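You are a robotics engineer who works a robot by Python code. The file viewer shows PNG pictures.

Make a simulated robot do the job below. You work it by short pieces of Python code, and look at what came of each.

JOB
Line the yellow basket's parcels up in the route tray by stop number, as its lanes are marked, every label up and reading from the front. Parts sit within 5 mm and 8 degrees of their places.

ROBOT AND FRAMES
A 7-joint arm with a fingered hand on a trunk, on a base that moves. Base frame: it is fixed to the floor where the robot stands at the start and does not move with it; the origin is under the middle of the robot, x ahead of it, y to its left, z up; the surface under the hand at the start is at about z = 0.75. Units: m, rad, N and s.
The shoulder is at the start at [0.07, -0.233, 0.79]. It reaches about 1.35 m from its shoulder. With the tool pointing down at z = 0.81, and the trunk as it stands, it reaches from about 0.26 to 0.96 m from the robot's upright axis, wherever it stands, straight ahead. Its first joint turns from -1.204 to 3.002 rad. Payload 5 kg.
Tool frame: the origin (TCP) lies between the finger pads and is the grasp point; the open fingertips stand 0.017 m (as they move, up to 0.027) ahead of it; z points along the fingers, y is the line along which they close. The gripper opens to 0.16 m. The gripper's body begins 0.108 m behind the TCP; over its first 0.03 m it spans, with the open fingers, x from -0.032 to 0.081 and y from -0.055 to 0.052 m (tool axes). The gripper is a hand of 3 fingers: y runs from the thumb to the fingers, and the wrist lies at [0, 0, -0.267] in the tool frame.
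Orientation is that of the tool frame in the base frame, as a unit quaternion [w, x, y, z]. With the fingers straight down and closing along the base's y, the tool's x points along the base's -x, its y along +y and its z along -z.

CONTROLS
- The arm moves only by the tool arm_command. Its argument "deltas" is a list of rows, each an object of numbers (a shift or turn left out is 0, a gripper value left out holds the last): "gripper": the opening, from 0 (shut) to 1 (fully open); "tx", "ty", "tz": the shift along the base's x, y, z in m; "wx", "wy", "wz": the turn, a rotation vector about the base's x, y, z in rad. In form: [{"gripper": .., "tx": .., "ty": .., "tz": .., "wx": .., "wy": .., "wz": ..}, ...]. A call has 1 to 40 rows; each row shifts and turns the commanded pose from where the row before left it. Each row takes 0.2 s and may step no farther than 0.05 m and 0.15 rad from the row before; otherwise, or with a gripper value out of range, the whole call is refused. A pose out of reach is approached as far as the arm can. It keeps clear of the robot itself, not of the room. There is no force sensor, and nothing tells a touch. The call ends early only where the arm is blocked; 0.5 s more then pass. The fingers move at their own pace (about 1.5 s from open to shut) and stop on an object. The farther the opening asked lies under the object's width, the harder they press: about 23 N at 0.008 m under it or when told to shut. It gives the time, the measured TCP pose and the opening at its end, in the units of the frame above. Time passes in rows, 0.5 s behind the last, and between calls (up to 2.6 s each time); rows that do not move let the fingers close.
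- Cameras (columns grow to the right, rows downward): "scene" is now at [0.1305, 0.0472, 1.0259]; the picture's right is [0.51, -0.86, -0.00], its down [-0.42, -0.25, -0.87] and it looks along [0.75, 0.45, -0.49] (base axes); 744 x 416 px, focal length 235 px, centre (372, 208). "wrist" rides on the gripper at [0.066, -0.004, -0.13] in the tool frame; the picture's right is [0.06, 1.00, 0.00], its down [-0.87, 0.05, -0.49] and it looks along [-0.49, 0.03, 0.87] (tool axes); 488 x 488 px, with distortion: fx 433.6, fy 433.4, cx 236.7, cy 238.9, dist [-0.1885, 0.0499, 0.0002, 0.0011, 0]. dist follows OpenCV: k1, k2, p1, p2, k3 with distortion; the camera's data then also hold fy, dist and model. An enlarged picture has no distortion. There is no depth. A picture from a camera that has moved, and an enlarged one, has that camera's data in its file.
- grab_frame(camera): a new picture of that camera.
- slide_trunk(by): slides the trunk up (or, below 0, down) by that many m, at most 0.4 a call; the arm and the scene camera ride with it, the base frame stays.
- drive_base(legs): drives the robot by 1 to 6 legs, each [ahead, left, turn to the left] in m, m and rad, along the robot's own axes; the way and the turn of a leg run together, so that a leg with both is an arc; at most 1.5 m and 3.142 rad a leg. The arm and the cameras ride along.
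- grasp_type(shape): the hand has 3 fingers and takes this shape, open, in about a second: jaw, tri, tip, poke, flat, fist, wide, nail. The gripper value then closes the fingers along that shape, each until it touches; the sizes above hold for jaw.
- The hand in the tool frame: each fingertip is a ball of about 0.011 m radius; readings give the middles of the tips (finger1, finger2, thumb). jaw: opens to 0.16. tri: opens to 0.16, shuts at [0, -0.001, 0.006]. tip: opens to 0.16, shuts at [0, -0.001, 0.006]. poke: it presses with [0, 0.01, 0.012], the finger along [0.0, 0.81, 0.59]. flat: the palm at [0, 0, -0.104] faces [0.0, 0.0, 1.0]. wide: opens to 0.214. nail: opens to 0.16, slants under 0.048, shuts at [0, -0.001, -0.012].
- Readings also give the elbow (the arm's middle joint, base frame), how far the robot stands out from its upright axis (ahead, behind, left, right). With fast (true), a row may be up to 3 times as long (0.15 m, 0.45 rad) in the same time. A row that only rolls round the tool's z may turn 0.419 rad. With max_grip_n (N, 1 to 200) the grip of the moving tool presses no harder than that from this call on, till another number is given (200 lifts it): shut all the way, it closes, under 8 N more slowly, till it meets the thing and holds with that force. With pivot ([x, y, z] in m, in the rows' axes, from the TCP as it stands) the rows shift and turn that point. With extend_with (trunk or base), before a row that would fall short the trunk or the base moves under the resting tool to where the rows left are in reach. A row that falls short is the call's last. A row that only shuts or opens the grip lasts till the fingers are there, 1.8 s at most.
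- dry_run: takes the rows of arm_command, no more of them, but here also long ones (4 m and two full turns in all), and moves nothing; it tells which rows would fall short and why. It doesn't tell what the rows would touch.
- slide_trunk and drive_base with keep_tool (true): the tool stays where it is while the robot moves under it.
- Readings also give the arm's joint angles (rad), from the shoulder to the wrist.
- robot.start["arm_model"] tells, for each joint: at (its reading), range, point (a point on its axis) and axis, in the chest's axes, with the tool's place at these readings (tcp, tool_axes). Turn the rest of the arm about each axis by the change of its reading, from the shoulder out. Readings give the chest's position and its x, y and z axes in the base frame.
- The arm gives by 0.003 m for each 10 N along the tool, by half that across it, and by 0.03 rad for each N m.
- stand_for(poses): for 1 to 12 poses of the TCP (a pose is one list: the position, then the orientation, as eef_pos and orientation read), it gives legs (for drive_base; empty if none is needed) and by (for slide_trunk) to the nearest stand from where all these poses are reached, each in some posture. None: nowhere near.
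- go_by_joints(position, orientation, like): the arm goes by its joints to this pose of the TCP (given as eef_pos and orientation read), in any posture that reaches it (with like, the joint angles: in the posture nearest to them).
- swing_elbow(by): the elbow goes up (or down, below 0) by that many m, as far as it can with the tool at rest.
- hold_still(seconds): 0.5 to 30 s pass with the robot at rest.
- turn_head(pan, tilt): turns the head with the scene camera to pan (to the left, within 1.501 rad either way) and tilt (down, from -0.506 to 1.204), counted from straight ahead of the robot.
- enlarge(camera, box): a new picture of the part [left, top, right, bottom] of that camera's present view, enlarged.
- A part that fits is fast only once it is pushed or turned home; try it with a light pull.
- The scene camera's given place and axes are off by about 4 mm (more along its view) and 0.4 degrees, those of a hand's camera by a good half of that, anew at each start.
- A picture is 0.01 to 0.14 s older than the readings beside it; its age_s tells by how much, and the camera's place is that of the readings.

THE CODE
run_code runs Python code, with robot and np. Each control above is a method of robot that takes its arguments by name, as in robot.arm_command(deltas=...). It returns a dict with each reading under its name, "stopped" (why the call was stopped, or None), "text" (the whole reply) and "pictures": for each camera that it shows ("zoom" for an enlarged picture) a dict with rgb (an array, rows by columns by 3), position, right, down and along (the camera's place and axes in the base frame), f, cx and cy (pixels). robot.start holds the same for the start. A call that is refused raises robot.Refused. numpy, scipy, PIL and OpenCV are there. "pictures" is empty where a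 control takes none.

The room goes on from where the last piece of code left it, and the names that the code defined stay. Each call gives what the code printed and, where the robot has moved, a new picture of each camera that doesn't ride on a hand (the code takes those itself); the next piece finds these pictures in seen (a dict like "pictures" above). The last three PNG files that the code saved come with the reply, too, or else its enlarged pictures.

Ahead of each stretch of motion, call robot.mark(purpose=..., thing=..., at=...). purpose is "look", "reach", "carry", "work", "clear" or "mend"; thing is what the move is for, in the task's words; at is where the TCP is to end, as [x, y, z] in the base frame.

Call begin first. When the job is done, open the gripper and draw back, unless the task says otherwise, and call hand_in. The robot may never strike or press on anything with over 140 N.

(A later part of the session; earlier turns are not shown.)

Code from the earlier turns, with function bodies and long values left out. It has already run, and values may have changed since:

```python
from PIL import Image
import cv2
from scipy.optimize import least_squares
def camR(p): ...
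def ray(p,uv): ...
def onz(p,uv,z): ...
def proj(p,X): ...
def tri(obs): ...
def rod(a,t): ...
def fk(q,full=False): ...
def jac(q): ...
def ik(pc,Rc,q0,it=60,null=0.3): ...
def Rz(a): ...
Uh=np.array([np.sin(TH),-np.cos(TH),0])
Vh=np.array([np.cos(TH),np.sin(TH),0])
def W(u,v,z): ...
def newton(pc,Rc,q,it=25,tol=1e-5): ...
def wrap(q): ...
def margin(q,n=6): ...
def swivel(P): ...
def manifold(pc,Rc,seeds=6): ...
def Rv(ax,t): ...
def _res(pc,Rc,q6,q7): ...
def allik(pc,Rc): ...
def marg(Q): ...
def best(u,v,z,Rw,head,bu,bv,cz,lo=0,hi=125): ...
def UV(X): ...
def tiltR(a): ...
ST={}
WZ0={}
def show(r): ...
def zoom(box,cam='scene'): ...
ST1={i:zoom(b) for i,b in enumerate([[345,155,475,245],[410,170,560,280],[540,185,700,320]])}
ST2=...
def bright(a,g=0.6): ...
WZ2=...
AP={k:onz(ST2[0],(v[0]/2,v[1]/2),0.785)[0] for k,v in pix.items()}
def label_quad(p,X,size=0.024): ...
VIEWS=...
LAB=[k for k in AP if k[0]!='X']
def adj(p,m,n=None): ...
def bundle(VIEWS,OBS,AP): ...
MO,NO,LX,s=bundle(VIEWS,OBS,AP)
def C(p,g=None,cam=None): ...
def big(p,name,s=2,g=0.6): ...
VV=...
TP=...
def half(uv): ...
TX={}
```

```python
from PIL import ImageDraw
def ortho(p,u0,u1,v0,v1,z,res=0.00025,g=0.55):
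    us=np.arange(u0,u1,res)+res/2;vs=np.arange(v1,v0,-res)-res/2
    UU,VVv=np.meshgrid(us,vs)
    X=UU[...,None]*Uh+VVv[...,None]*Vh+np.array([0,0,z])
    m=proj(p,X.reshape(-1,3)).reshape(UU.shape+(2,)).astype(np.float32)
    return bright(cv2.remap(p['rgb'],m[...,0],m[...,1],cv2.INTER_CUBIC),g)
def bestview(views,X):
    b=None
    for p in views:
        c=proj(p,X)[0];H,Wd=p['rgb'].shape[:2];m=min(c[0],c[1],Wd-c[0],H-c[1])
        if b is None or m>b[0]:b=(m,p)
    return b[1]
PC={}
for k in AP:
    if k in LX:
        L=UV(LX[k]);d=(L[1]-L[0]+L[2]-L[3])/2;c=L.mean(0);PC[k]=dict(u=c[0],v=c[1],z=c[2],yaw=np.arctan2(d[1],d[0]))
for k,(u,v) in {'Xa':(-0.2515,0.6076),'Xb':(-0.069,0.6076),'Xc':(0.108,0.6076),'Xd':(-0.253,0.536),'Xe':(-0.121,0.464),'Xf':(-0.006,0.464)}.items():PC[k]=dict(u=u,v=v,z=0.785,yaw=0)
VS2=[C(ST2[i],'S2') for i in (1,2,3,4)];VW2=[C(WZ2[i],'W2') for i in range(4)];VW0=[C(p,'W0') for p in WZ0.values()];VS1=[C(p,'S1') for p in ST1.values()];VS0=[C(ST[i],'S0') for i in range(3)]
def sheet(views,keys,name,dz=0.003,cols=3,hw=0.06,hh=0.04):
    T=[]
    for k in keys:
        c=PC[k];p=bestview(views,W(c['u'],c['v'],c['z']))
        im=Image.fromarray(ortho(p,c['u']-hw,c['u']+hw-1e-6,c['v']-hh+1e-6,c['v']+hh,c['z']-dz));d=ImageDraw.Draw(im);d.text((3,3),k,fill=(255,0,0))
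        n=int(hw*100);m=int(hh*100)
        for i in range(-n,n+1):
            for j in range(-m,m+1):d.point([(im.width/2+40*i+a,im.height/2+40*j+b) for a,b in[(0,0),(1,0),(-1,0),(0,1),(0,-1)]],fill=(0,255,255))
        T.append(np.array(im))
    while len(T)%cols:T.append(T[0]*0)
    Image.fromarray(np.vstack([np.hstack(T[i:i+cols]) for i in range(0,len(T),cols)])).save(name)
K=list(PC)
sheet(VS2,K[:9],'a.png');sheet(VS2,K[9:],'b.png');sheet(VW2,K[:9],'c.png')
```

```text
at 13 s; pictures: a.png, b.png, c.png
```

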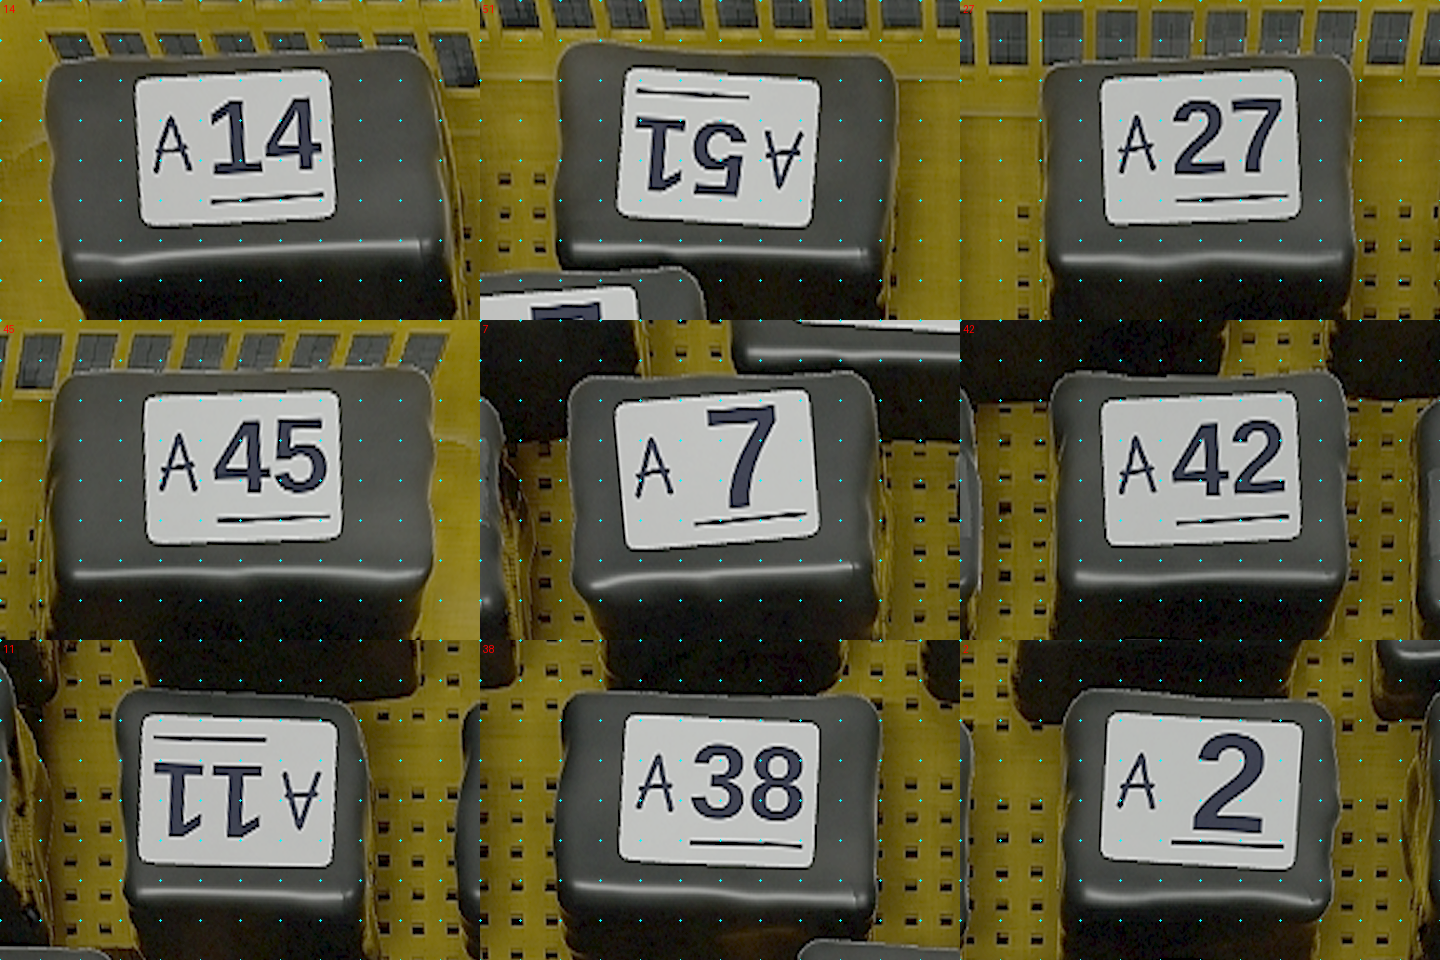

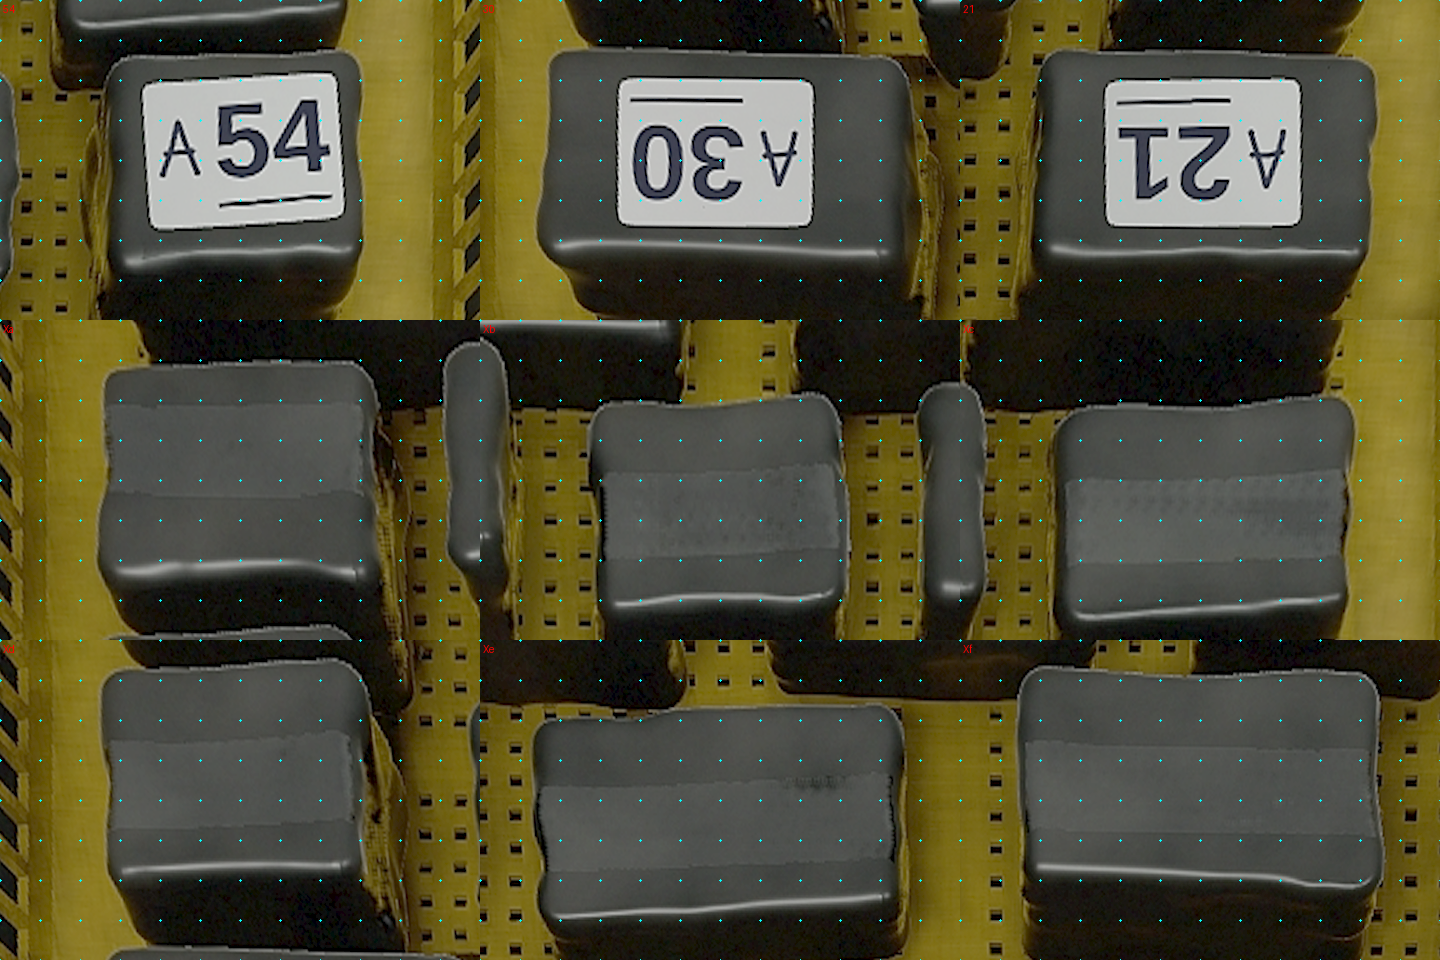

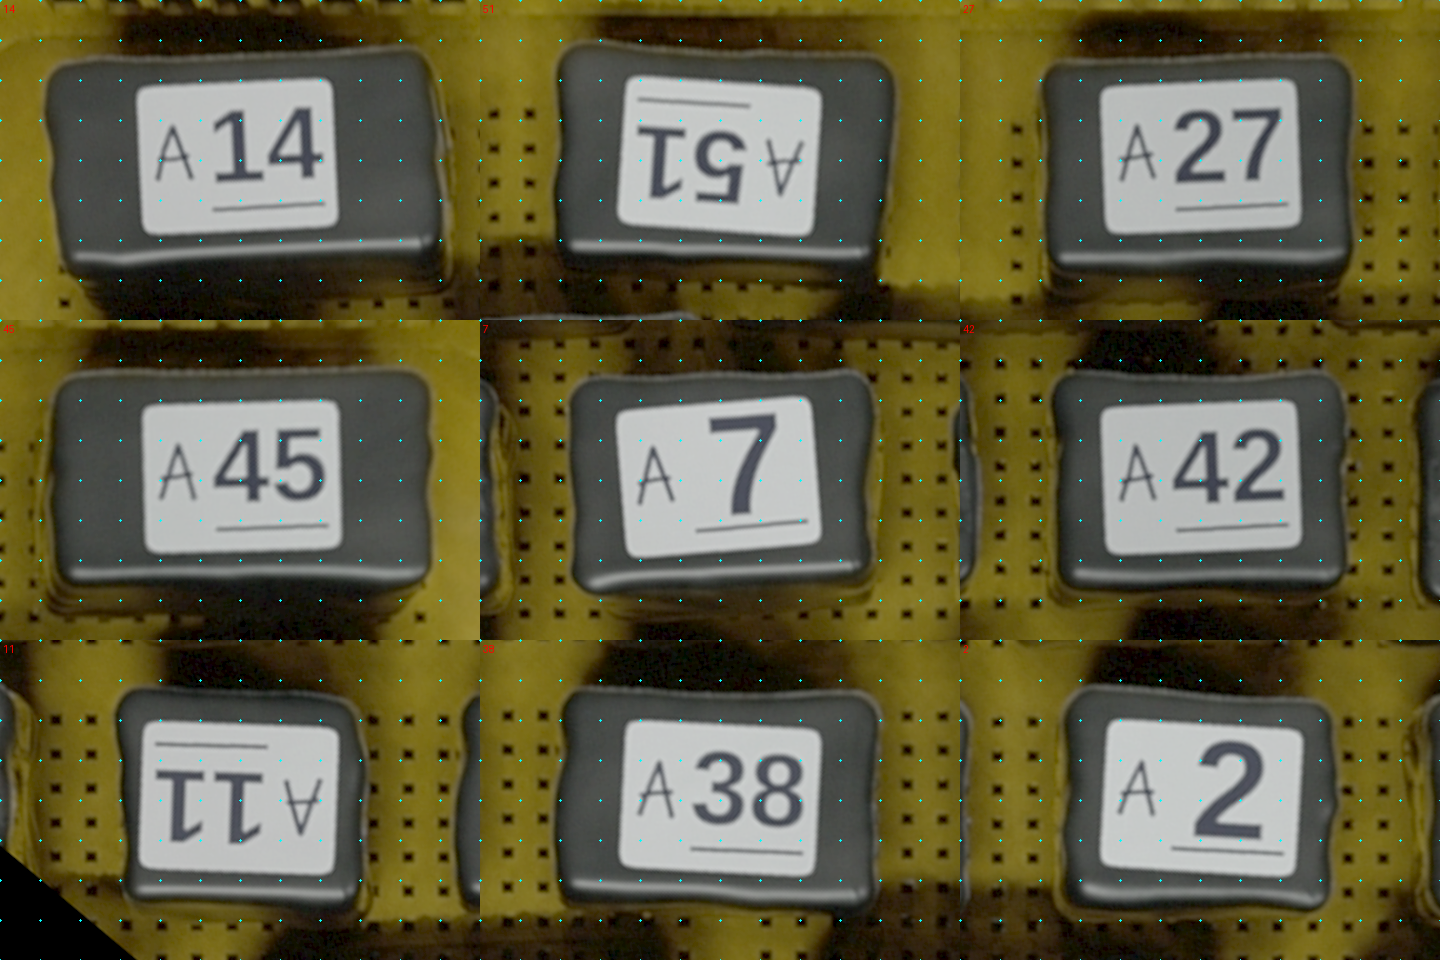

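```python
def Rtool(az,t,cam_up=True):
    # az: direction (deg, from +u towards +v) in which the fingers point when tilted by t deg; camera (+x) on the upper side
    d=np.cos(np.radians(az))*Uh+np.sin(np.radians(az))*Vh;t=np.radians(t)
    z=d*np.sin(t)+np.array([0,0,-np.cos(t)]);x=d*np.cos(t)+np.array([0,0,np.sin(t)])
    if not cam_up:x=-x
    return np.c_[x,np.cross(z,x),z]
HB=0.69;BU,BV=UV(np.array([-0.0454,0.0162,0]))[0,:2];print(BU,BV)
def best2(u,v,z,Rw,cz,bu=None,bv=None,head=None):
    head=HB if head is None else head
    Rb=Rz(head);Q,E,sw=allik(Rb.T@(W(u,v,z)-W(BU if bu is None else bu,BV if bv is None else bv,cz)),Rb.T@Rw)
    if len(Q)==0:return -1,0,None
    m=marg(Q);m[(sw>215)&(sw<340)]=-1;k=m.argmax();return m[k],sw[k],Q[k]
for cz in [1.19,1.35,1.5]:
    res=[]
    for u in [0.4,0.5,0.6,0.68,0.8]:
        for v in [0.43,0.51,0.59]:
            for az in range(-75,90,15):
                a=best2(u,v,0.797,Rtool(az,77),cz);b=best2(u,v,0.797,Rtool(az+180,77),cz)
                res.append((min(a[0],b[0]),u,v,az,a[0],a[1],b[0],b[1]))
    res.sort(reverse=True);print(cz)
    for r in res[:10]:print('  ',np.round(r,2))
```

```text
-0.04307812922662438 -0.02163041336484929
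1.19
   [  0.25   0.8    0.43 -15.     0.25 205.73   0.25  49.16]
   [  0.23   0.68   0.43   0.     0.23 193.9    0.23  46.63]
   [  0.23   0.8    0.51 -15.     0.28 204.45   0.23  53.3 ]
   [  0.21   0.68   0.51   0.     0.21 198.44   0.26  48.21]
   [  0.21   0.8    0.43 -30.     0.21 211.87   0.49  63.73]
   [  0.21   0.68   0.59   0.     0.21 196.46   0.22  50.45]
   [  0.17   0.6    0.51  15.     0.2  195.5    0.17  46.3 ]
   [  0.17   0.6    0.59  15.     0.2  187.32   0.17  45.88]
   [  0.17   0.8    0.59 -15.     0.28 210.22   0.17  56.92]
   [  0.16   0.6    0.43   0.     0.16 198.95   0.35  42.31]
1.35
   [  0.26   0.8    0.43 -30.     0.26 214.57   0.44  53.39]
   [  0.26   0.68   0.43   0.     0.26 187.63   0.29  35.23]
   [  0.24   0.4    0.59  30.     0.25 195.67   0.24  39.23]
   [  0.23   0.6    0.43  15.     0.33 183.04   0.23  31.46]
   [  0.23   0.68   0.51   0.     0.27 191.98   0.23  40.91]
   [  0.22   0.6    0.51  15.     0.32 184.86   0.22  34.29]
   [  0.22   0.4    0.43  30.     0.26 205.79   0.22  45.62]
   [  0.19   0.5    0.43  15.     0.19 193.25   0.24  42.65]
   [  0.19   0.68   0.59 -15.     0.19 209.74   0.41  54.22]
   [  0.18   0.6    0.59   0.     0.18 198.22   0.35  46.98]
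1.5
   [  0.27   0.4    0.51  30.     0.31 196.82   0.27  31.13]
   [  0.27   0.5    0.51  15.     0.27 193.45   0.35  32.72]
   [  0.25   0.5    0.43  15.     0.25 197.52   0.36  25.84]
   [  0.23   0.6    0.43   0.     0.23 194.18   0.37  34.3 ]
   [  0.23   0.4    0.59  30.     0.32 190.91   0.23  33.37]
   [  0.22   0.6    0.43  15.     0.37 179.24   0.22  23.67]
   [  0.21   0.68   0.51 -15.     0.21 206.72   0.28  47.68]
   [  0.21   0.6    0.51   0.     0.21 194.96   0.29  39.55]
   [  0.21   0.5    0.43  30.     0.39 183.7    0.21  23.21]
   [  0.2    0.5    0.59  15.     0.26 192.47   0.2   37.72]
at 13 s; pictures: none, as the robot has not moved
```

```python
def ivals(u,v,z,Rw,cz,mg=0.05,bu=None,bv=None,head=None):
    head=HB if head is None else head
    Rb=Rz(head);Q,E,sw=allik(Rb.T@(W(u,v,z)-W(BU if bu is None else bu,BV if bv is None else bv,cz)),Rb.T@Rw)
    if len(Q)==0:return 'none'
    m=marg(Q);s=np.sort(sw[m>mg])
    if len(s)==0:return '-'
    br=np.nonzero(np.diff(s)>9)[0];st=np.r_[0,br+1];en=np.r_[br,len(s)-1]
    return ' '.join('%d-%d'%(s[a],s[b]) for a,b in zip(st,en))
for cz in [1.35,1.45,1.54]:
    print('cz',cz)
    for u,v in [(-0.25,0.46),(-0.24,0.68),(0.11,0.46),(0.1,0.68),(0.29,0.43),(0.29,0.59),(0.7,0.43),(0.7,0.59)]:
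        print('  vert',u,v,'|',ivals(u,v,0.78,Rtool(0,0),cz),'| up .1:',ivals(u,v,0.88,Rtool(0,0),cz),'| L15',ivals(u,v,0.78,Rtool(180,15),cz),'| R15',ivals(u,v,0.78,Rtool(0,15),cz))
    for (u,v,az) in [(0.55,0.43,0),(0.62,0.43,0),(0.55,0.43,20)]:
        print('  st',u,v,az,' ; '.join('%d: %s'%(t,ivals(u,v,0.8,Rtool(az,t),cz)) for t in [80,60,40,20,0,-20,-40,-60,-80]))
```

```text
cz 1.35
  vert -0.25 0.46 | 43-58 67-84 | up .1: 39-41 51-55 66-66 76-76 | L15 37-48 59-86 96-105 | R15 65-71
  vert -0.24 0.68 | 33-89 | up .1: 27-84 | L15 39-110 177-191 | R15 55-69
  vert 0.11 0.46 | 52-56 73-73 86-86 | up .1: 61-69 | L15 52-52 65-74 87-87 | R15 40-40 57-57 67-67
  vert 0.1 0.68 | 44-88 | up .1: 39-40 51-52 62-80 | L15 45-48 57-103 | R15 45-67
  vert 0.29 0.43 | 59-65 82-82 | up .1: 80-80 | L15 57-60 80-87 98-98 308-316 | R15 59-62
  vert 0.29 0.59 | 53-57 67-68 78-87 | up .1: 50-55 68-69 80-80 | L15 53-78 88-97 307-310 | R15 49-50 61-70
  vert 0.7 0.43 | 0-27 36-87 272-305 315-334 352-352 | up .1: 0-0 10-10 20-20 31-78 277-299 308-310 320-330 341-351 | L15 5-86 290-335 350-358 | R15 6-6 16-26 37-39 48-51 70-79 153-180 256-274 284-285 296-296 307-317 327-327
  vert 0.7 0.59 | 3-29 57-88 271-322 | up .1: 10-85 274-335 | L15 51-90 293-328 | R15 17-18 57-85 143-185 249-325
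  st 0.55 0.43 0 80: 194-203 ; 60: 204-204 ; 40: - ; 20: 23-24 41-41 58-63 294-295 309-309 ; 0: 7-7 20-20 30-34 48-50 65-65 77-77 87-87 277-282 294-297 309-313 328-329 ; -20: 1-1 11-11 21-21 31-31 41-88 296-305 314-317 326-329 ; -40: 3-88 312-329 359-359 ; -60: 49-81 ; -80: 28-51
  st 0.62 0.43 0 80: 183-192 201-204 ; 60: 194-194 205-205 ; 40: 86-157 311-311 ; 20: 14-18 32-35 47-49 62-73 248-248 258-259 272-275 287-290 304-316 ; 0: 3-14 25-25 36-38 49-53 63-65 75-84 271-275 284-294 305-306 318-330 ; -20: 4-86 296-355 ; -40: 0-86 314-332 ; -60: 45-68 ; -80: 28-56
  st 0.55 0.43 20 80: 168-168 180-201 ; 60: 39-39 49-49 59-59 68-68 78-78 87-87 97-99 110-110 181-181 199-203 ; 40: 64-64 75-75 85-137 147-147 158-162 ; 20: 26-26 40-43 59-63 75-75 125-125 136-190 288-294 310-310 320-320 ; 0: 7-7 20-20 30-34 48-50 65-65 77-77 87-87 277-282 294-297 309-313 328-329 ; -20: 7-7 16-26 35-45 56-57 67-83 291-308 318-318 329-331 358-358 ; -40: 4-38 55-76 309-326 ; -60: 44-57 ; -80: 28-44
cz 1.45
  vert -0.25 0.46 | 55-94 164-191 | up .1: 43-58 67-84 | L15 46-63 73-117 161-210 | R15 70-75
  vert -0.24 0.68 | 40-104 157-190 | up .1: 33-89 | L15 41-129 175-195 | R15 66-79 155-178
  vert 0.11 0.46 | 48-48 62-62 75-87 168-187 | up .1: 52-56 73-73 86-86 | L15 55-69 80-83 94-106 197-204 | R15 48-48 59-60 71-71
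  vert 0.1 0.68 | 46-97 165-197 | up .1: 44-88 | L15 48-114 183-208 | R15 42-77
  vert 0.29 0.43 | 48-50 65-66 80-93 168-196 | up .1: 59-65 82-82 | L15 49-63 73-87 97-99 303-303 | R15 51-51 60-60 72-73 140-169
  vert 0.29 0.59 | 52-54 63-64 73-89 169-189 | up .1: 53-57 67-68 78-87 | L15 47-57 66-67 77-108 304-316 | R15 46-79 151-171
  vert 0.7 0.43 | 53-96 164-195 263-321 | up .1: 0-27 36-87 272-305 315-334 352-352 | L15 49-96 280-322 | R15 58-96 133-196 237-317
  vert 0.7 0.59 | 46-102 158-201 257-319 | up .1: 3-29 57-88 271-322 | L15 43-97 283-319 | R15 45-98 144-186 232-316
  st 0.55 0.43 0 80: 192-209 ; 60: 193-207 ; 40: 76-150 ; 20: 57-60 70-73 115-193 294-295 306-306 ; 0: 58-60 69-90 271-290 301-301 313-315 ; -20: 57-98 286-322 ; -40: 45-93 309-315 ; -60: 34-77 ; -80: 21-55
  st 0.62 0.43 0 80: 179-207 ; 60: 60-106 182-207 ; 40: 53-53 79-153 199-207 299-299 308-308 ; 20: 55-82 116-192 235-245 258-291 301-310 ; 0: 20-20 60-60 70-93 266-316 ; -20: 52-90 287-322 ; -40: 45-85 313-313 ; -60: 30-61 ; -80: 22-52
  st 0.55 0.43 20 80: 165-185 195-195 206-207 ; 60: 32-110 167-168 178-203 ; 40: 48-52 71-129 178-178 189-190 201-202 ; 20: 52-52 62-65 74-85 123-194 288-299 309-309 ; 0: 58-60 69-90 271-290 301-301 313-315 ; -20: 54-86 287-320 ; -40: 44-80 304-315 ; -60: 33-54 ; -80: 22-38
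cz 1.54
  vert -0.25 0.46 | 54-106 152-205 | up .1: 56-95 171-188 | L15 52-138 188-208 | R15 75-85 156-181
  vert -0.24 0.68 | 45-127 176-183 | up .1: 37-99 157-191 | L15 45-198 | R15 81-93 157-177
  vert 0.11 0.46 | 51-54 64-65 75-76 85-102 143-206 | up .1: 46-50 63-65 77-89 | L15 49-59 69-123 171-208 | R15 50-83 135-184
  vert 0.1 0.68 | 47-110 155-204 | up .1: 47-92 167-192 | L15 46-126 176-214 | R15 44-87 138-185
  vert 0.29 0.43 | 45-45 54-55 66-67 77-79 89-98 142-203 | up .1: 50-52 68-69 82-82 | L15 45-55 65-66 77-78 89-89 98-107 177-205 303-304 | R15 48-48 57-59 69-78 114-190
  vert 0.29 0.59 | 47-102 150-208 | up .1: 53-55 65-65 74-93 | L15 47-114 174-216 303-314 | R15 49-84 128-186
  vert 0.7 0.43 | 41-107 156-202 252-312 | up .1: 54-97 170-192 262-321 | L15 38-101 176-203 274-312 | R15 41-118 160-166 211-310
  vert 0.7 0.59 | 40-121 172-187 238-311 | up .1: 47-98 159-200 261-319 | L15 35-108 171-210 273-311 | R15 39-315
  st 0.55 0.43 0 80: 189-212 ; 60: 65-103 190-206 ; 40: 44-53 76-139 193-209 ; 20: 43-84 126-170 294-311 ; 0: 47-103 149-209 259-313 ; -20: 43-104 282-309 ; -40: 34-94 ; -60: 20-71 ; -80: 22-51
  st 0.62 0.43 0 80: 175-212 ; 60: 51-115 171-210 ; 40: 40-59 92-129 181-213 302-309 ; 20: 46-93 137-167 218-240 256-309 ; 0: 50-105 152-209 254-315 ; -20: 40-102 281-310 ; -40: 33-87 ; -60: 5-48 ; -80: 26-45
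  st 0.55 0.43 20 80: 161-207 ; 60: 25-96 148-183 192-205 ; 40: 42-205 ; 20: 46-112 152-158 210-210 291-307 ; 0: 47-103 149-209 259-313 ; -20: 48-92 283-311 ; -40: 34-82 303-308 ; -60: 24-42 ; -80: 13-32
at 13 s; pictures: none, as the robot has not moved
```

```python
robot.mark(purpose='reach',thing="working height over the yellow basket",at=[0.3203,0.3586,1.797])
r=robot.slide_trunk(by=0.33);show(r);LAST=r
```

```text
None | [0.32, 0.3588, 1.7959] [-0.001, -0.004, 1.0, 0.003] w 0.16 q [2.939, 0.176, -2.072, 1.649, -1.471, 1.306, 1.841] elb [0.2939, -0.0852, 2.0615] base [-0.0487, 0.0191, 0.69] chest [-0.0443, 0.017, 1.5189] t 17.5
at 18 s; pictures: scene
```

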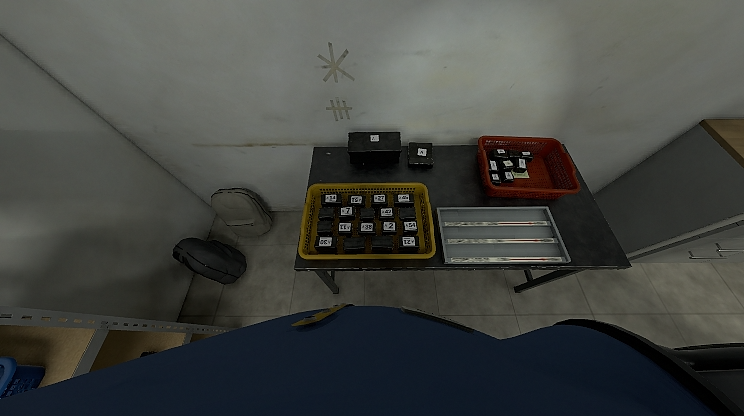

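```python
S3=seen['scene']
ST3={i:zoom(b) for i,b in enumerate([[305,182,429,251],[305,192,429,261],[430,198,580,272]])}
big(ST3[1],'a.png');big(ST3[2],'b.png')
n0=len(VIEWS)
VIEWS+= [('s','S3',ST3[1])]
APz={k:(LX[k].mean(0)) for k in LAB}
OBS=[]
for vi,(c,g,p) in enumerate(VIEWS):
    pc=adj(p,MO[c],NO.get(g))
    for k in LAB:
        q=label_quad(pc,APz[k])
        if q is not None and np.abs(q-proj(pc,LX[k])).max()<5:OBS.append((vi,k,q))
print(len(OBS),[k for v,k,q in OBS if v==n0])
# tray points as extra observations
def bundle2(VIEWS,OBS,X0):
    # OBS: (view index,key,uv array n x 2[,sigma]); X0: key -> n x 3
    groups=sorted(set(g for c,g,p in VIEWS));keys=sorted(set(o[1] for o in OBS));ng=len(groups)
    off={};n=12+6*ng
    for k in keys:off[k]=(n,n+X0[k].size);n+=X0[k].size
    def un(x):return {'s':x[:6],'w':x[6:12]},dict(zip(groups,x[12:12+6*ng].reshape(-1,6))),{k:x[a:b].reshape(-1,3) for k,(a,b) in off.items()}
    byv={}
    for o in OBS:byv.setdefault(o[0],[]).append(o)
    def f(x):
        M,N,X=un(x);r=[]
        for vi,ob in byv.items():
            c,g,p=VIEWS[vi]
            sg=np.concatenate([np.full(len(o[2]),o[3] if len(o)>3 else 0.7) for o in ob])[:,None]
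            r.append(((proj(adj(p,M[c],N[g]),np.concatenate([X[o[1]] for o in ob]))-np.concatenate([o[2] for o in ob]))/sg).ravel())
        pr=[M['s']/np.array([.003,.003,.008,.005,.005,.005]),M['w']/np.array([.002,.002,.004,.003,.003,.003])]
        for g in groups:pr.append(N[g]/(np.array([.0005]*3+[.001]*3) if g[0]=='S' else np.array([.0005]*3+[.0012]*3)))
        r=np.concatenate(r);r=r/np.sqrt(np.sqrt(1+r*r/2))
        return np.r_[r,np.concatenate(pr)]
    s=least_squares(f,np.concatenate([np.zeros(12+6*ng)]+[X0[k].ravel() for k in keys]),x_scale=0.001,max_nfev=15)
    return un(s.x)+(s,)
vidx={}
for k,v in VV.items():vidx[k]=len(VIEWS);VIEWS.append(v)
OBT=[(vidx[v],k,np.array([half(uv)]),1.0) for k,d in TP.items() for v,uv in d.items() if k[0]=='s']
X0={**LX,**{k:TX[k][None] for k in TX}}
MO,NO,BX,s=bundle2(VIEWS,OBS+OBT,X0)
print(MO);print(NO);print('rms',np.sqrt((s.fun**2).mean()),np.abs(s.fun).max())
for k in LAB:print(k,UV(BX[k]).mean(0))
for k in TP:
    if k in BX:print(k,UV(BX[k]))
```

```text
96 ['14', '51', '27', '45', '7', '42', '11', '38', '2', '54', '30', '21']
{'s': array([-0.002 , -0.003 ,  0.0129,  0.0018, -0.0104,  0.0046]), 'w': array([-0.0011, -0.0011,  0.0008,  0.0012,  0.0005,  0.0002])}
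{'S0': array([ 0.0001, -0.    , -0.    , -0.0001,  0.0003,  0.0001]), 'S1': array([-0.    , -0.    , -0.    , -0.0004, -0.    , -0.0003]), 'S2': array([ 0.    ,  0.0001, -0.    ,  0.0005, -0.0001,  0.    ]), 'S3': array([-0.0001, -0.    ,  0.0001,  0.0003,  0.    ,  0.0001]), 'W0': array([ 0.0001, -0.0003,  0.0001, -0.0001,  0.0002, -0.0004]), 'W2': array([-0.0001,  0.0003, -0.0001,  0.0002, -0.    ,  0.0004])}
rms 0.3251304660194012 2.070107579783435
14 [-0.2428  0.6763  0.7942]
51 [-0.1274  0.6764  0.7803]
27 [-0.0204  0.678   0.7882]
45 [0.0901 0.6773 0.7902]
7 [-0.1672  0.606   0.7981]
42 [0.0104 0.6065 0.7861]
11 [-0.1717  0.5349  0.7862]
38 [-0.0769  0.5345  0.784 ]
2 [0.02   0.5356 0.7902]
54 [0.1092 0.5354 0.794 ]
30 [-0.2451  0.4622  0.8001]
21 [0.0964 0.464  0.796 ]
s1Lf [[0.2653 0.3846 0.7715]]
s1Lb [[0.2653 0.4013 0.7719]]
s2Lf [[0.2649 0.4644 0.772 ]]
s2Lb [[0.2651 0.4813 0.7717]]
s3Lf [[0.2646 0.5442 0.7722]]
s3Lb [[0.265  0.5614 0.7717]]
s1Rf [[0.7065 0.3864 0.7715]]
s1Rb [[0.7074 0.4036 0.7713]]
s2Rf [[0.7059 0.4666 0.7716]]
s2Rb [[0.7059 0.483  0.7719]]
s3Rf [[0.7049 0.5463 0.7723]]
s3Rb [[0.7061 0.5636 0.7717]]
at 18 s; pictures: a.png, b.png
```

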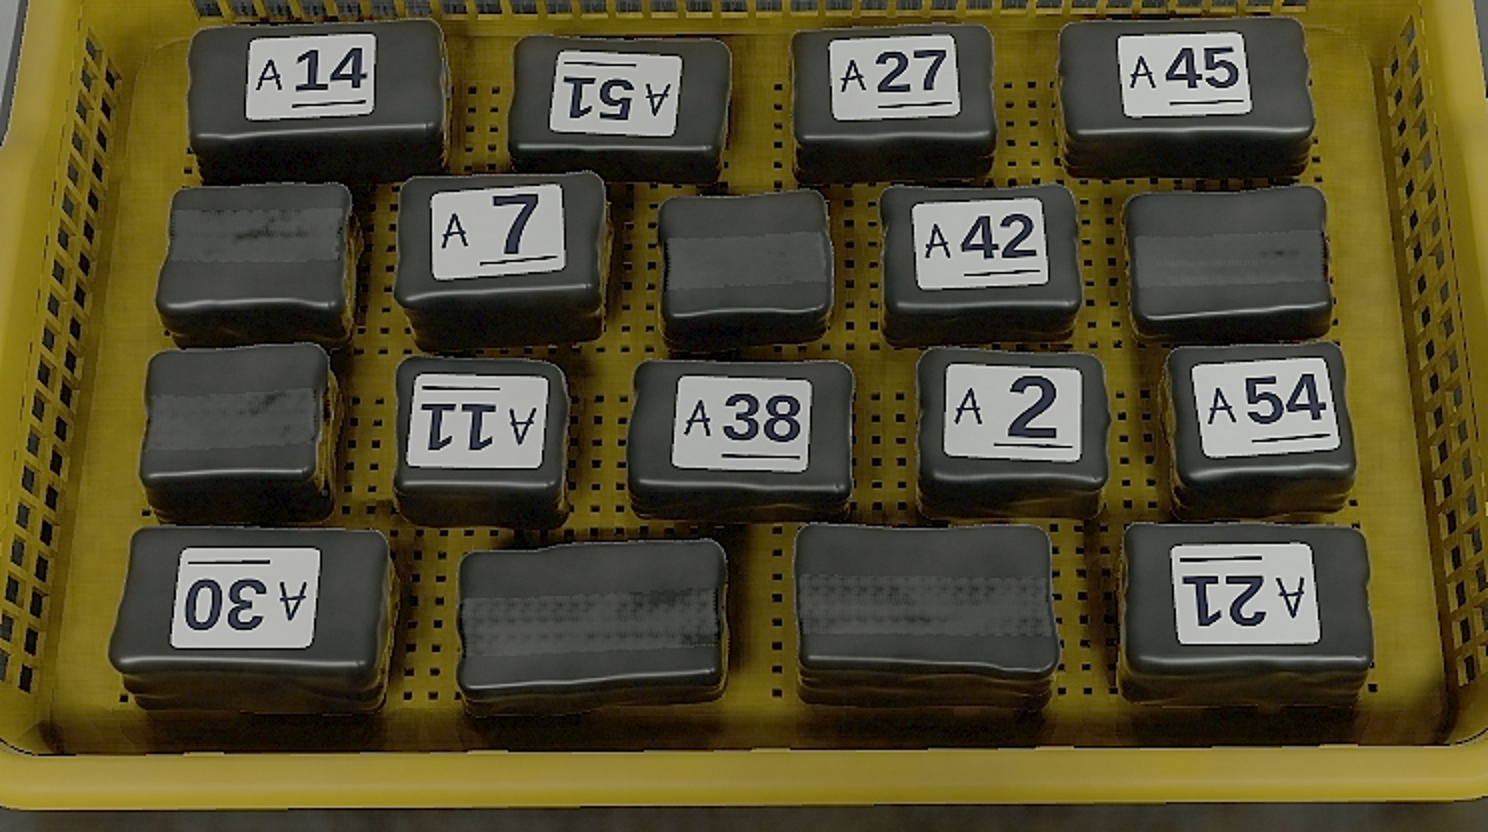

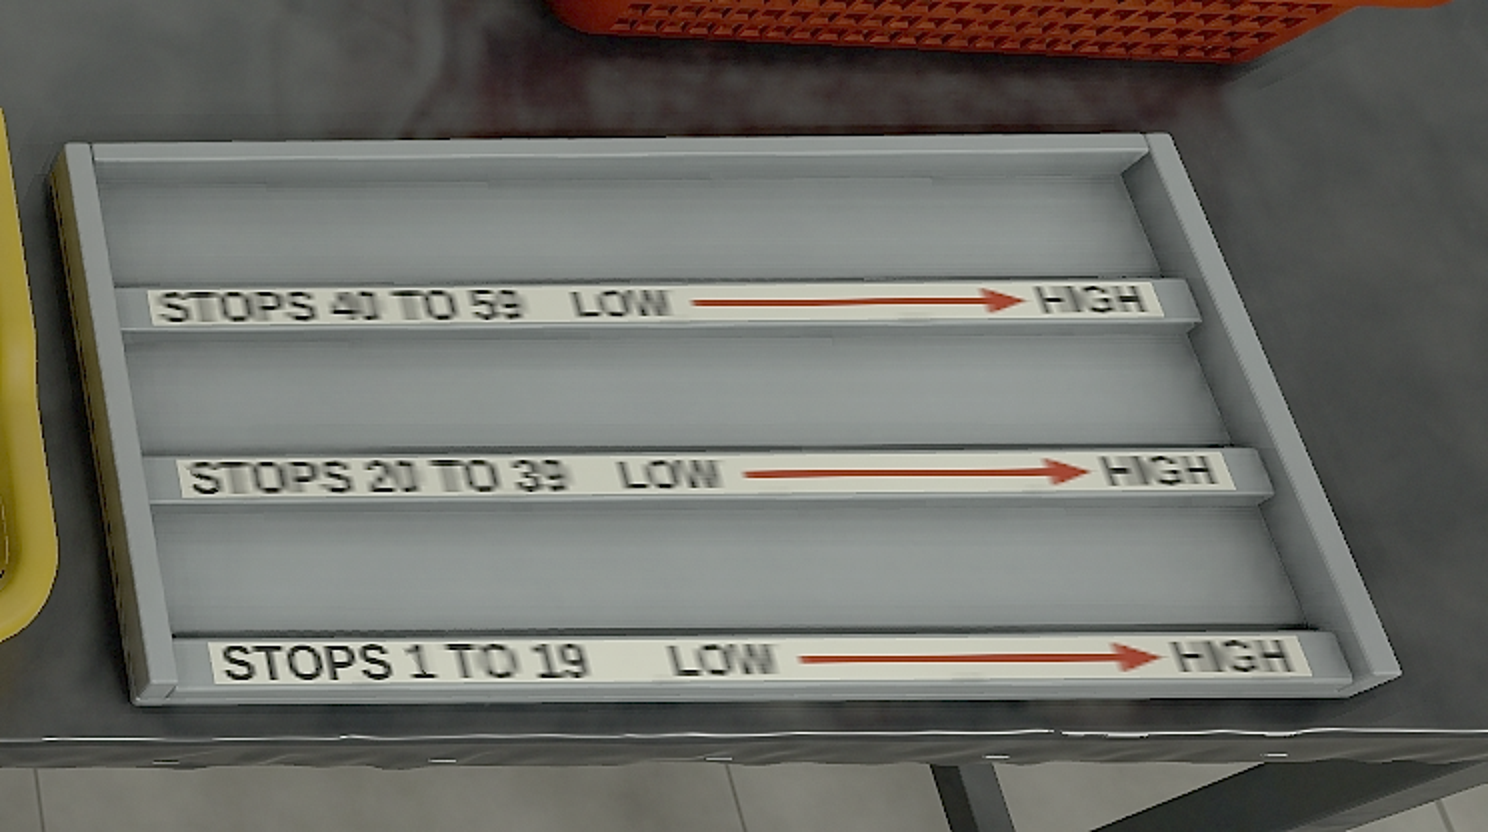

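```python
LX={k:BX[k] for k in LAB}
for k in LAB:
    L=UV(LX[k]);d=(L[1]-L[0]+L[2]-L[3])/2;c=L.mean(0);PC[k]=dict(u=c[0],v=c[1],z=c[2],yaw=np.arctan2(d[1],d[0]))
for k,(u,v,z) in {'Xa':(-0.2585,0.6055,0.792),'Xb':(-0.076,0.606,0.78),'Xc':(0.101,0.6068,0.78),'Xd':(-0.260,0.534,0.795),'Xe':(-0.128,0.463,0.778),'Xf':(-0.013,0.4635,0.797)}.items():PC[k]=dict(u=u,v=v,z=z,yaw=0)
def refresh():
    global VS2,VW2,VW0,VS1,VS0,VS3
    VS2=[C(ST2[i],'S2') for i in (1,2,3,4)];VW2=[C(WZ2[i],'W2') for i in range(4)];VW0=[C(p,'W0') for p in WZ0.values()];VS1=[C(p,'S1') for p in ST1.values()];VS0=[C(ST[i],'S0') for i in range(3)];VS3=[C(ST3[1],'S3')]
refresh()
XK=['Xa','Xb','Xc','Xd','Xe','Xf']
def multi(keys,name,sets,dz=0.0,hw=0.055,hh=0.04,res=0.0003):
    rows=[]
    for k in keys:
        c=PC[k];row=[]
        for views in sets:
            p=bestview(views,W(c['u'],c['v'],c['z']))
            a=ortho(p,c['u']-hw,c['u']+hw-1e-6,c['v']-hh+1e-6,c['v']+hh,c['z']-dz,res=res,g=0.45)
            im=Image.fromarray(a);d=ImageDraw.Draw(im);d.text((3,3),k,fill=(255,0,0));s=0.01/res
            for i in range(-5,6):
                for j in range(-3,4):d.point([(im.width/2+s*i+a,im.height/2+s*j+b) for a,b in[(0,0),(1,0),(-1,0),(0,1),(0,-1)]],fill=(0,255,255))
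            row.append(np.array(im))
        rows.append(np.hstack(row))
    Image.fromarray(np.vstack(rows)).save(name)
multi(XK[:3],'a.png',[VS0,VS1,VS2,VS3]);multi(XK[3:],'b.png',[VS0,VS1,VS2,VS3])
```

```text
at 18 s; pictures: a.png, b.png
```

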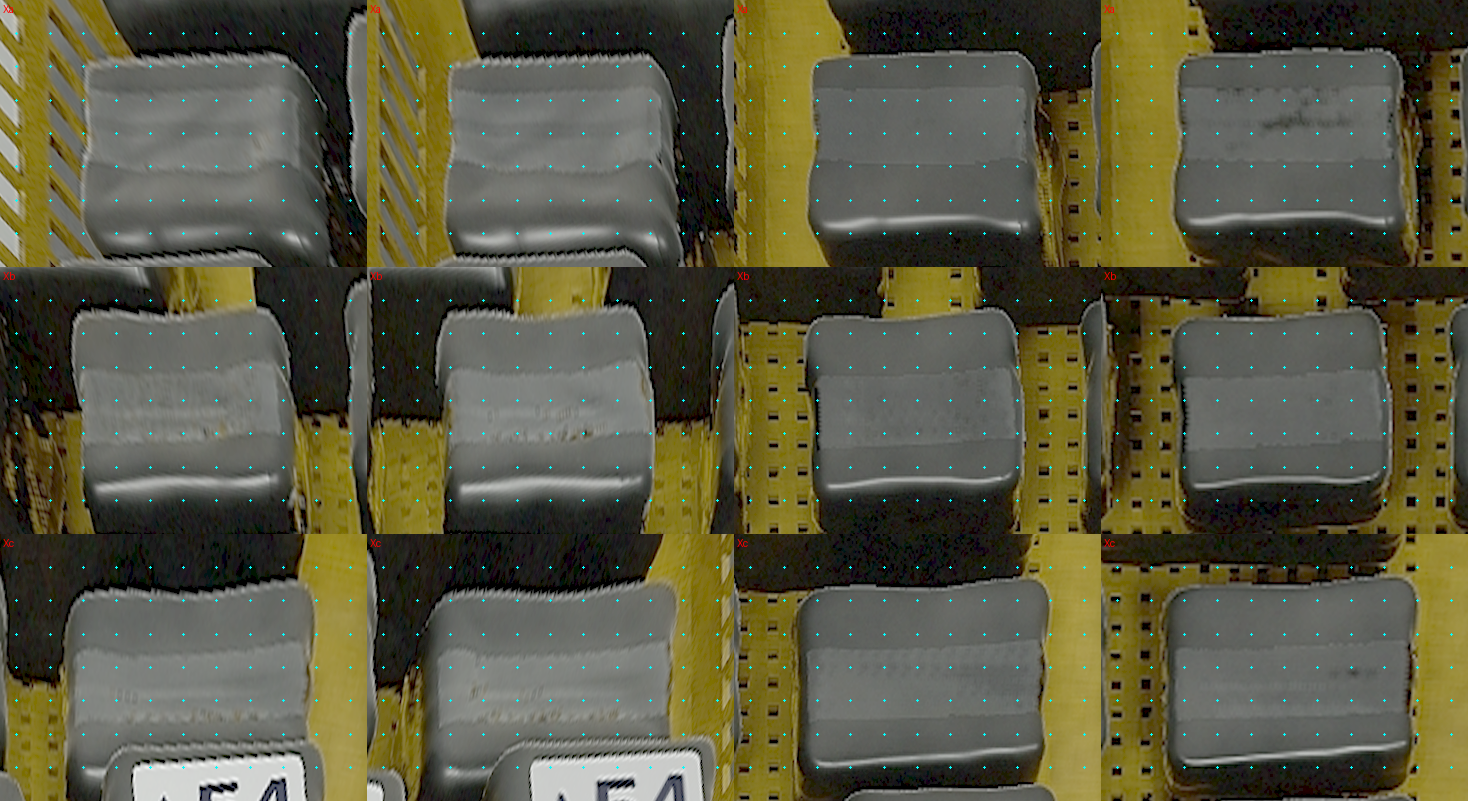

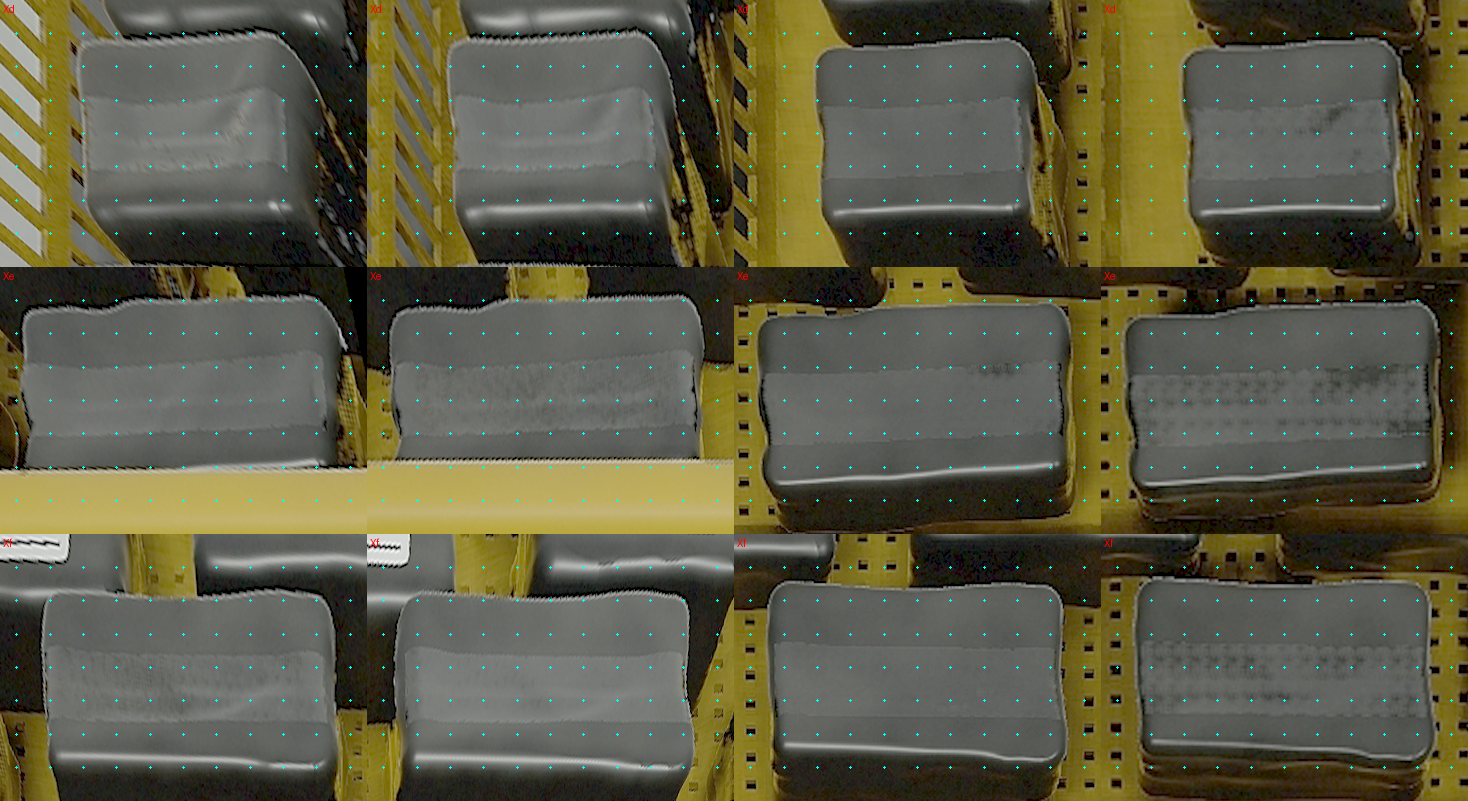

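```python
for k,z in dict(Xa=0.7915,Xb=0.781,Xc=0.7795,Xd=0.7965,Xe=0.7803,Xf=0.796).items():PC[k]['z']=z
# basket floor height from hole pattern
for (u0,u1,v0,v1) in [(-0.14,-0.12,0.51,0.56),(-0.035,-0.02,0.51,0.56),(-0.08,-0.062,0.44,0.49),(0.025,0.04,0.655,0.69)]:
    X=W((u0+u1)/2,(v0+v1)/2,0.757);sc=[]
    for z in np.arange(0.750,0.765,0.0005):
        a=ortho(bestview(VS2,X),u0,u1,v0,v1,z)[...,0].astype(float);b=ortho(bestview(VW2,X),u0,u1,v0,v1,z)[...,0].astype(float)
        a-=cv2.GaussianBlur(a,(0,0),10);b-=cv2.GaussianBlur(b,(0,0),10)
        sc.append(((a*b).sum()/np.sqrt((a*a).sum()*(b*b).sum()),z))
    print(max(sc))
def outline(p,c,dz=0.003,res=0.00025,hw=0.062,hh=0.042,thr=None,Lg=None):
    a=ortho(p,c['u']-hw,c['u']+hw-1e-6,c['v']-hh+1e-6,c['v']+hh,c['z']-dz,res=res,g=1.0)
    f=cv2.GaussianBlur(a.astype(np.float32),(0,0),1.2);b=f[...,2];r=f[...,0]
    H,Wd=b.shape
    cen=b[H//2-92:H//2+80,Wd//2-110:Wd//2+110];lev=np.percentile(cen,12)
    m=((b>lev*0.62)&(r<b*1.7+4)).astype(np.uint8)
    m=cv2.morphologyEx(m,cv2.MORPH_OPEN,np.ones((7,7),np.uint8))
    m[H//2-70:H//2+70,Wd//2-90:Wd//2+90]=1
    n,lab=cv2.connectedComponents(m);m=(lab==lab[H//2,Wd//2]).astype(np.uint8)
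    cs=max(cv2.findContours(m,cv2.RETR_EXTERNAL,cv2.CHAIN_APPROX_NONE)[0],key=len)[:,0,:].astype(float)
    P=np.c_[(cs[:,0]+.5-Wd/2)*res,-(cs[:,1]+.5-H/2)*res]
    def sd(x):
        cs_,sn=np.cos(x[2]),np.sin(x[2]);Q=np.abs((P-x[:2])@np.array([[cs_,-sn],[sn,cs_]]))-x[3:5]/2+0.005
        return np.linalg.norm(np.maximum(Q,0),axis=1)+np.minimum(Q.max(1),0)-0.005
    s=least_squares(sd,[0,0,0,Lg or np.ptp(P[:,0]),0.052],loss='soft_l1',f_scale=0.0007);x=s.x
    vis=bright(a,0.5).copy();cv2.drawContours(vis,[cs.astype(np.int32)],-1,(255,0,0),1)
    return dict(u=c['u']+x[0],v=c['v']+x[1],yaw=x[2],L=x[3]+res,Wd=x[4]+res,Lmax=np.ptp(P@np.array([np.cos(x[2]),np.sin(x[2])]))),vis
T=[];FIT={}
for k in PC:
    o=[]
    for views in (VS3,VS2,VW2):
        p=bestview(views,W(PC[k]['u'],PC[k]['v'],PC[k]['z']));f,vis=outline(p,PC[k]);o.append(f)
        if views is VS3:T.append(cv2.resize(vis,None,fx=.5,fy=.5,interpolation=cv2.INTER_AREA))
    FIT[k]=o
    print(k,' | '.join('%.4f %.4f %5.1f L%.4f(%.4f) W%.4f'%(f['u'],f['v'],np.degrees(f['yaw']),f['L'],f['Lmax'],f['Wd']) for f in o))
Image.fromarray(np.vstack([np.hstack(T[i:i+6]) for i in range(0,18,6)])).save('a.png')
```

```text
(np.float64(0.7417760554173143), np.float64(0.7509999999999999))
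(np.float64(0.8071493355703775), np.float64(0.7509999999999999))
(np.float64(0.8873602435736717), np.float64(0.7509999999999999))
(np.float64(0.8074578960134833), np.float64(0.7649999999999983))
14 -0.2402 0.6771   2.5 L0.0964(0.0992) W0.0505 | -0.2412 0.6765   4.1 L0.0942(0.0980) W0.0518 | -0.2415 0.6765   3.5 L0.0917(0.0933) W0.0493
51 -0.1258 0.6780  -0.6 L0.0800(0.0825) W0.0510 | -0.1262 0.6758  -2.8 L0.0786(0.0810) W0.0480 | -0.1267 0.6765  -2.0 L0.0772(0.0792) W0.0484
27 -0.0194 0.6773   1.3 L0.0738(0.0753) W0.0513 | -0.0199 0.6784   1.2 L0.0732(0.0774) W0.0549 | -0.0204 0.6768   1.9 L0.0711(0.0725) W0.0495
45 0.0916 0.6784   0.5 L0.0915(0.0932) W0.0520 | 0.0922 0.6810  -0.5 L0.0904(0.0932) W0.0581 | 0.0914 0.6782   1.0 L0.0891(0.0902) W0.0512
7 -0.1667 0.6067   1.3 L0.0726(0.0774) W0.0513 | -0.1671 0.6061   2.5 L0.0737(0.0770) W0.0522 | -0.1672 0.6066   2.7 L0.0698(0.0727) W0.0512
42 0.0118 0.6069   0.8 L0.0689(0.0708) W0.0517 | 0.0123 0.6066   0.6 L0.0691(0.0707) W0.0522 | 0.0113 0.6068   1.5 L0.0666(0.0677) W0.0516
11 -0.1699 0.5352  -0.0 L0.0566(0.0620) W0.0503 | -0.1704 0.5334  -0.5 L0.0567(0.0601) W0.0479 | -0.1709 0.5346  -1.2 L0.0559(0.0588) W0.0490
38 -0.0762 0.5356  -1.6 L0.0763(0.0789) W0.0510 | -0.0765 0.5350  -1.8 L0.0752(0.0782) W0.0521 | -0.0770 0.5344  -1.8 L0.0740(0.0759) W0.0491
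2 0.0211 0.5360  -2.2 L0.0631(0.0655) W0.0514 | 0.0212 0.5356  -1.7 L0.0633(0.0659) W0.0519 | 0.0205 0.5363  -1.8 L0.0617(0.0643) W0.0517
54 0.1089 0.5363   1.4 L0.0588(0.0598) W0.0514 | 0.1090 0.5362   1.5 L0.0588(0.0598) W0.0518 | 0.1088 0.5365   1.7 L0.0572(0.0590) W0.0512
30 -0.2439 0.4640  -1.4 L0.0864(0.0876) W0.0502 | -0.2442 0.4640  -1.6 L0.0866(0.0893) W0.0512 | -0.2451 0.4622   0.0 L0.0453(0.0448) W0.0352
21 0.0985 0.4655  -0.6 L0.0791(0.0813) W0.0518 | 0.0986 0.4654  -0.7 L0.0792(0.0808) W0.0515 | 0.0983 0.4659  -0.9 L0.0787(0.0803) W0.0518
Xa -0.2576 0.6062   1.9 L0.0645(0.0676) W0.0519 | -0.2577 0.6061   1.7 L0.0654(0.0679) W0.0530 | -0.2578 0.6062   1.4 L0.0645(0.0673) W0.0526
Xb -0.0756 0.6071   2.4 L0.0603(0.0632) W0.0505 | -0.0757 0.6074   3.4 L0.0607(0.0631) W0.0518 | -0.0764 0.6071   3.4 L0.0593(0.0626) W0.0526
Xc 0.1037 0.6076   2.4 L0.0699(0.0728) W0.0528 | 0.1040 0.6079   2.1 L0.0701(0.0727) W0.0537 | 0.1035 0.6073   1.5 L0.0698(0.0726) W0.0536
Xd -0.2581 0.5363   2.6 L0.0602(0.0628) W0.0511 | -0.2581 0.5364   2.7 L0.0612(0.0639) W0.0515 | -0.2549 0.5420  -1.7 L0.0554(0.0631) W0.0523
Xe -0.1293 0.4651   3.8 L0.0870(0.0918) W0.0508 | -0.1291 0.4652   3.5 L0.0877(0.0921) W0.0511 | -0.1272 0.4660   1.6 L0.0841(0.0895) W0.0519
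Xf -0.0124 0.4653  -1.9 L0.0861(0.0888) W0.0509 | -0.0124 0.4652  -1.1 L0.0862(0.0887) W0.0515 | -0.0128 0.4656  -1.8 L0.0866(0.0894) W0.0528
at 18 s; pictures: a.png
```

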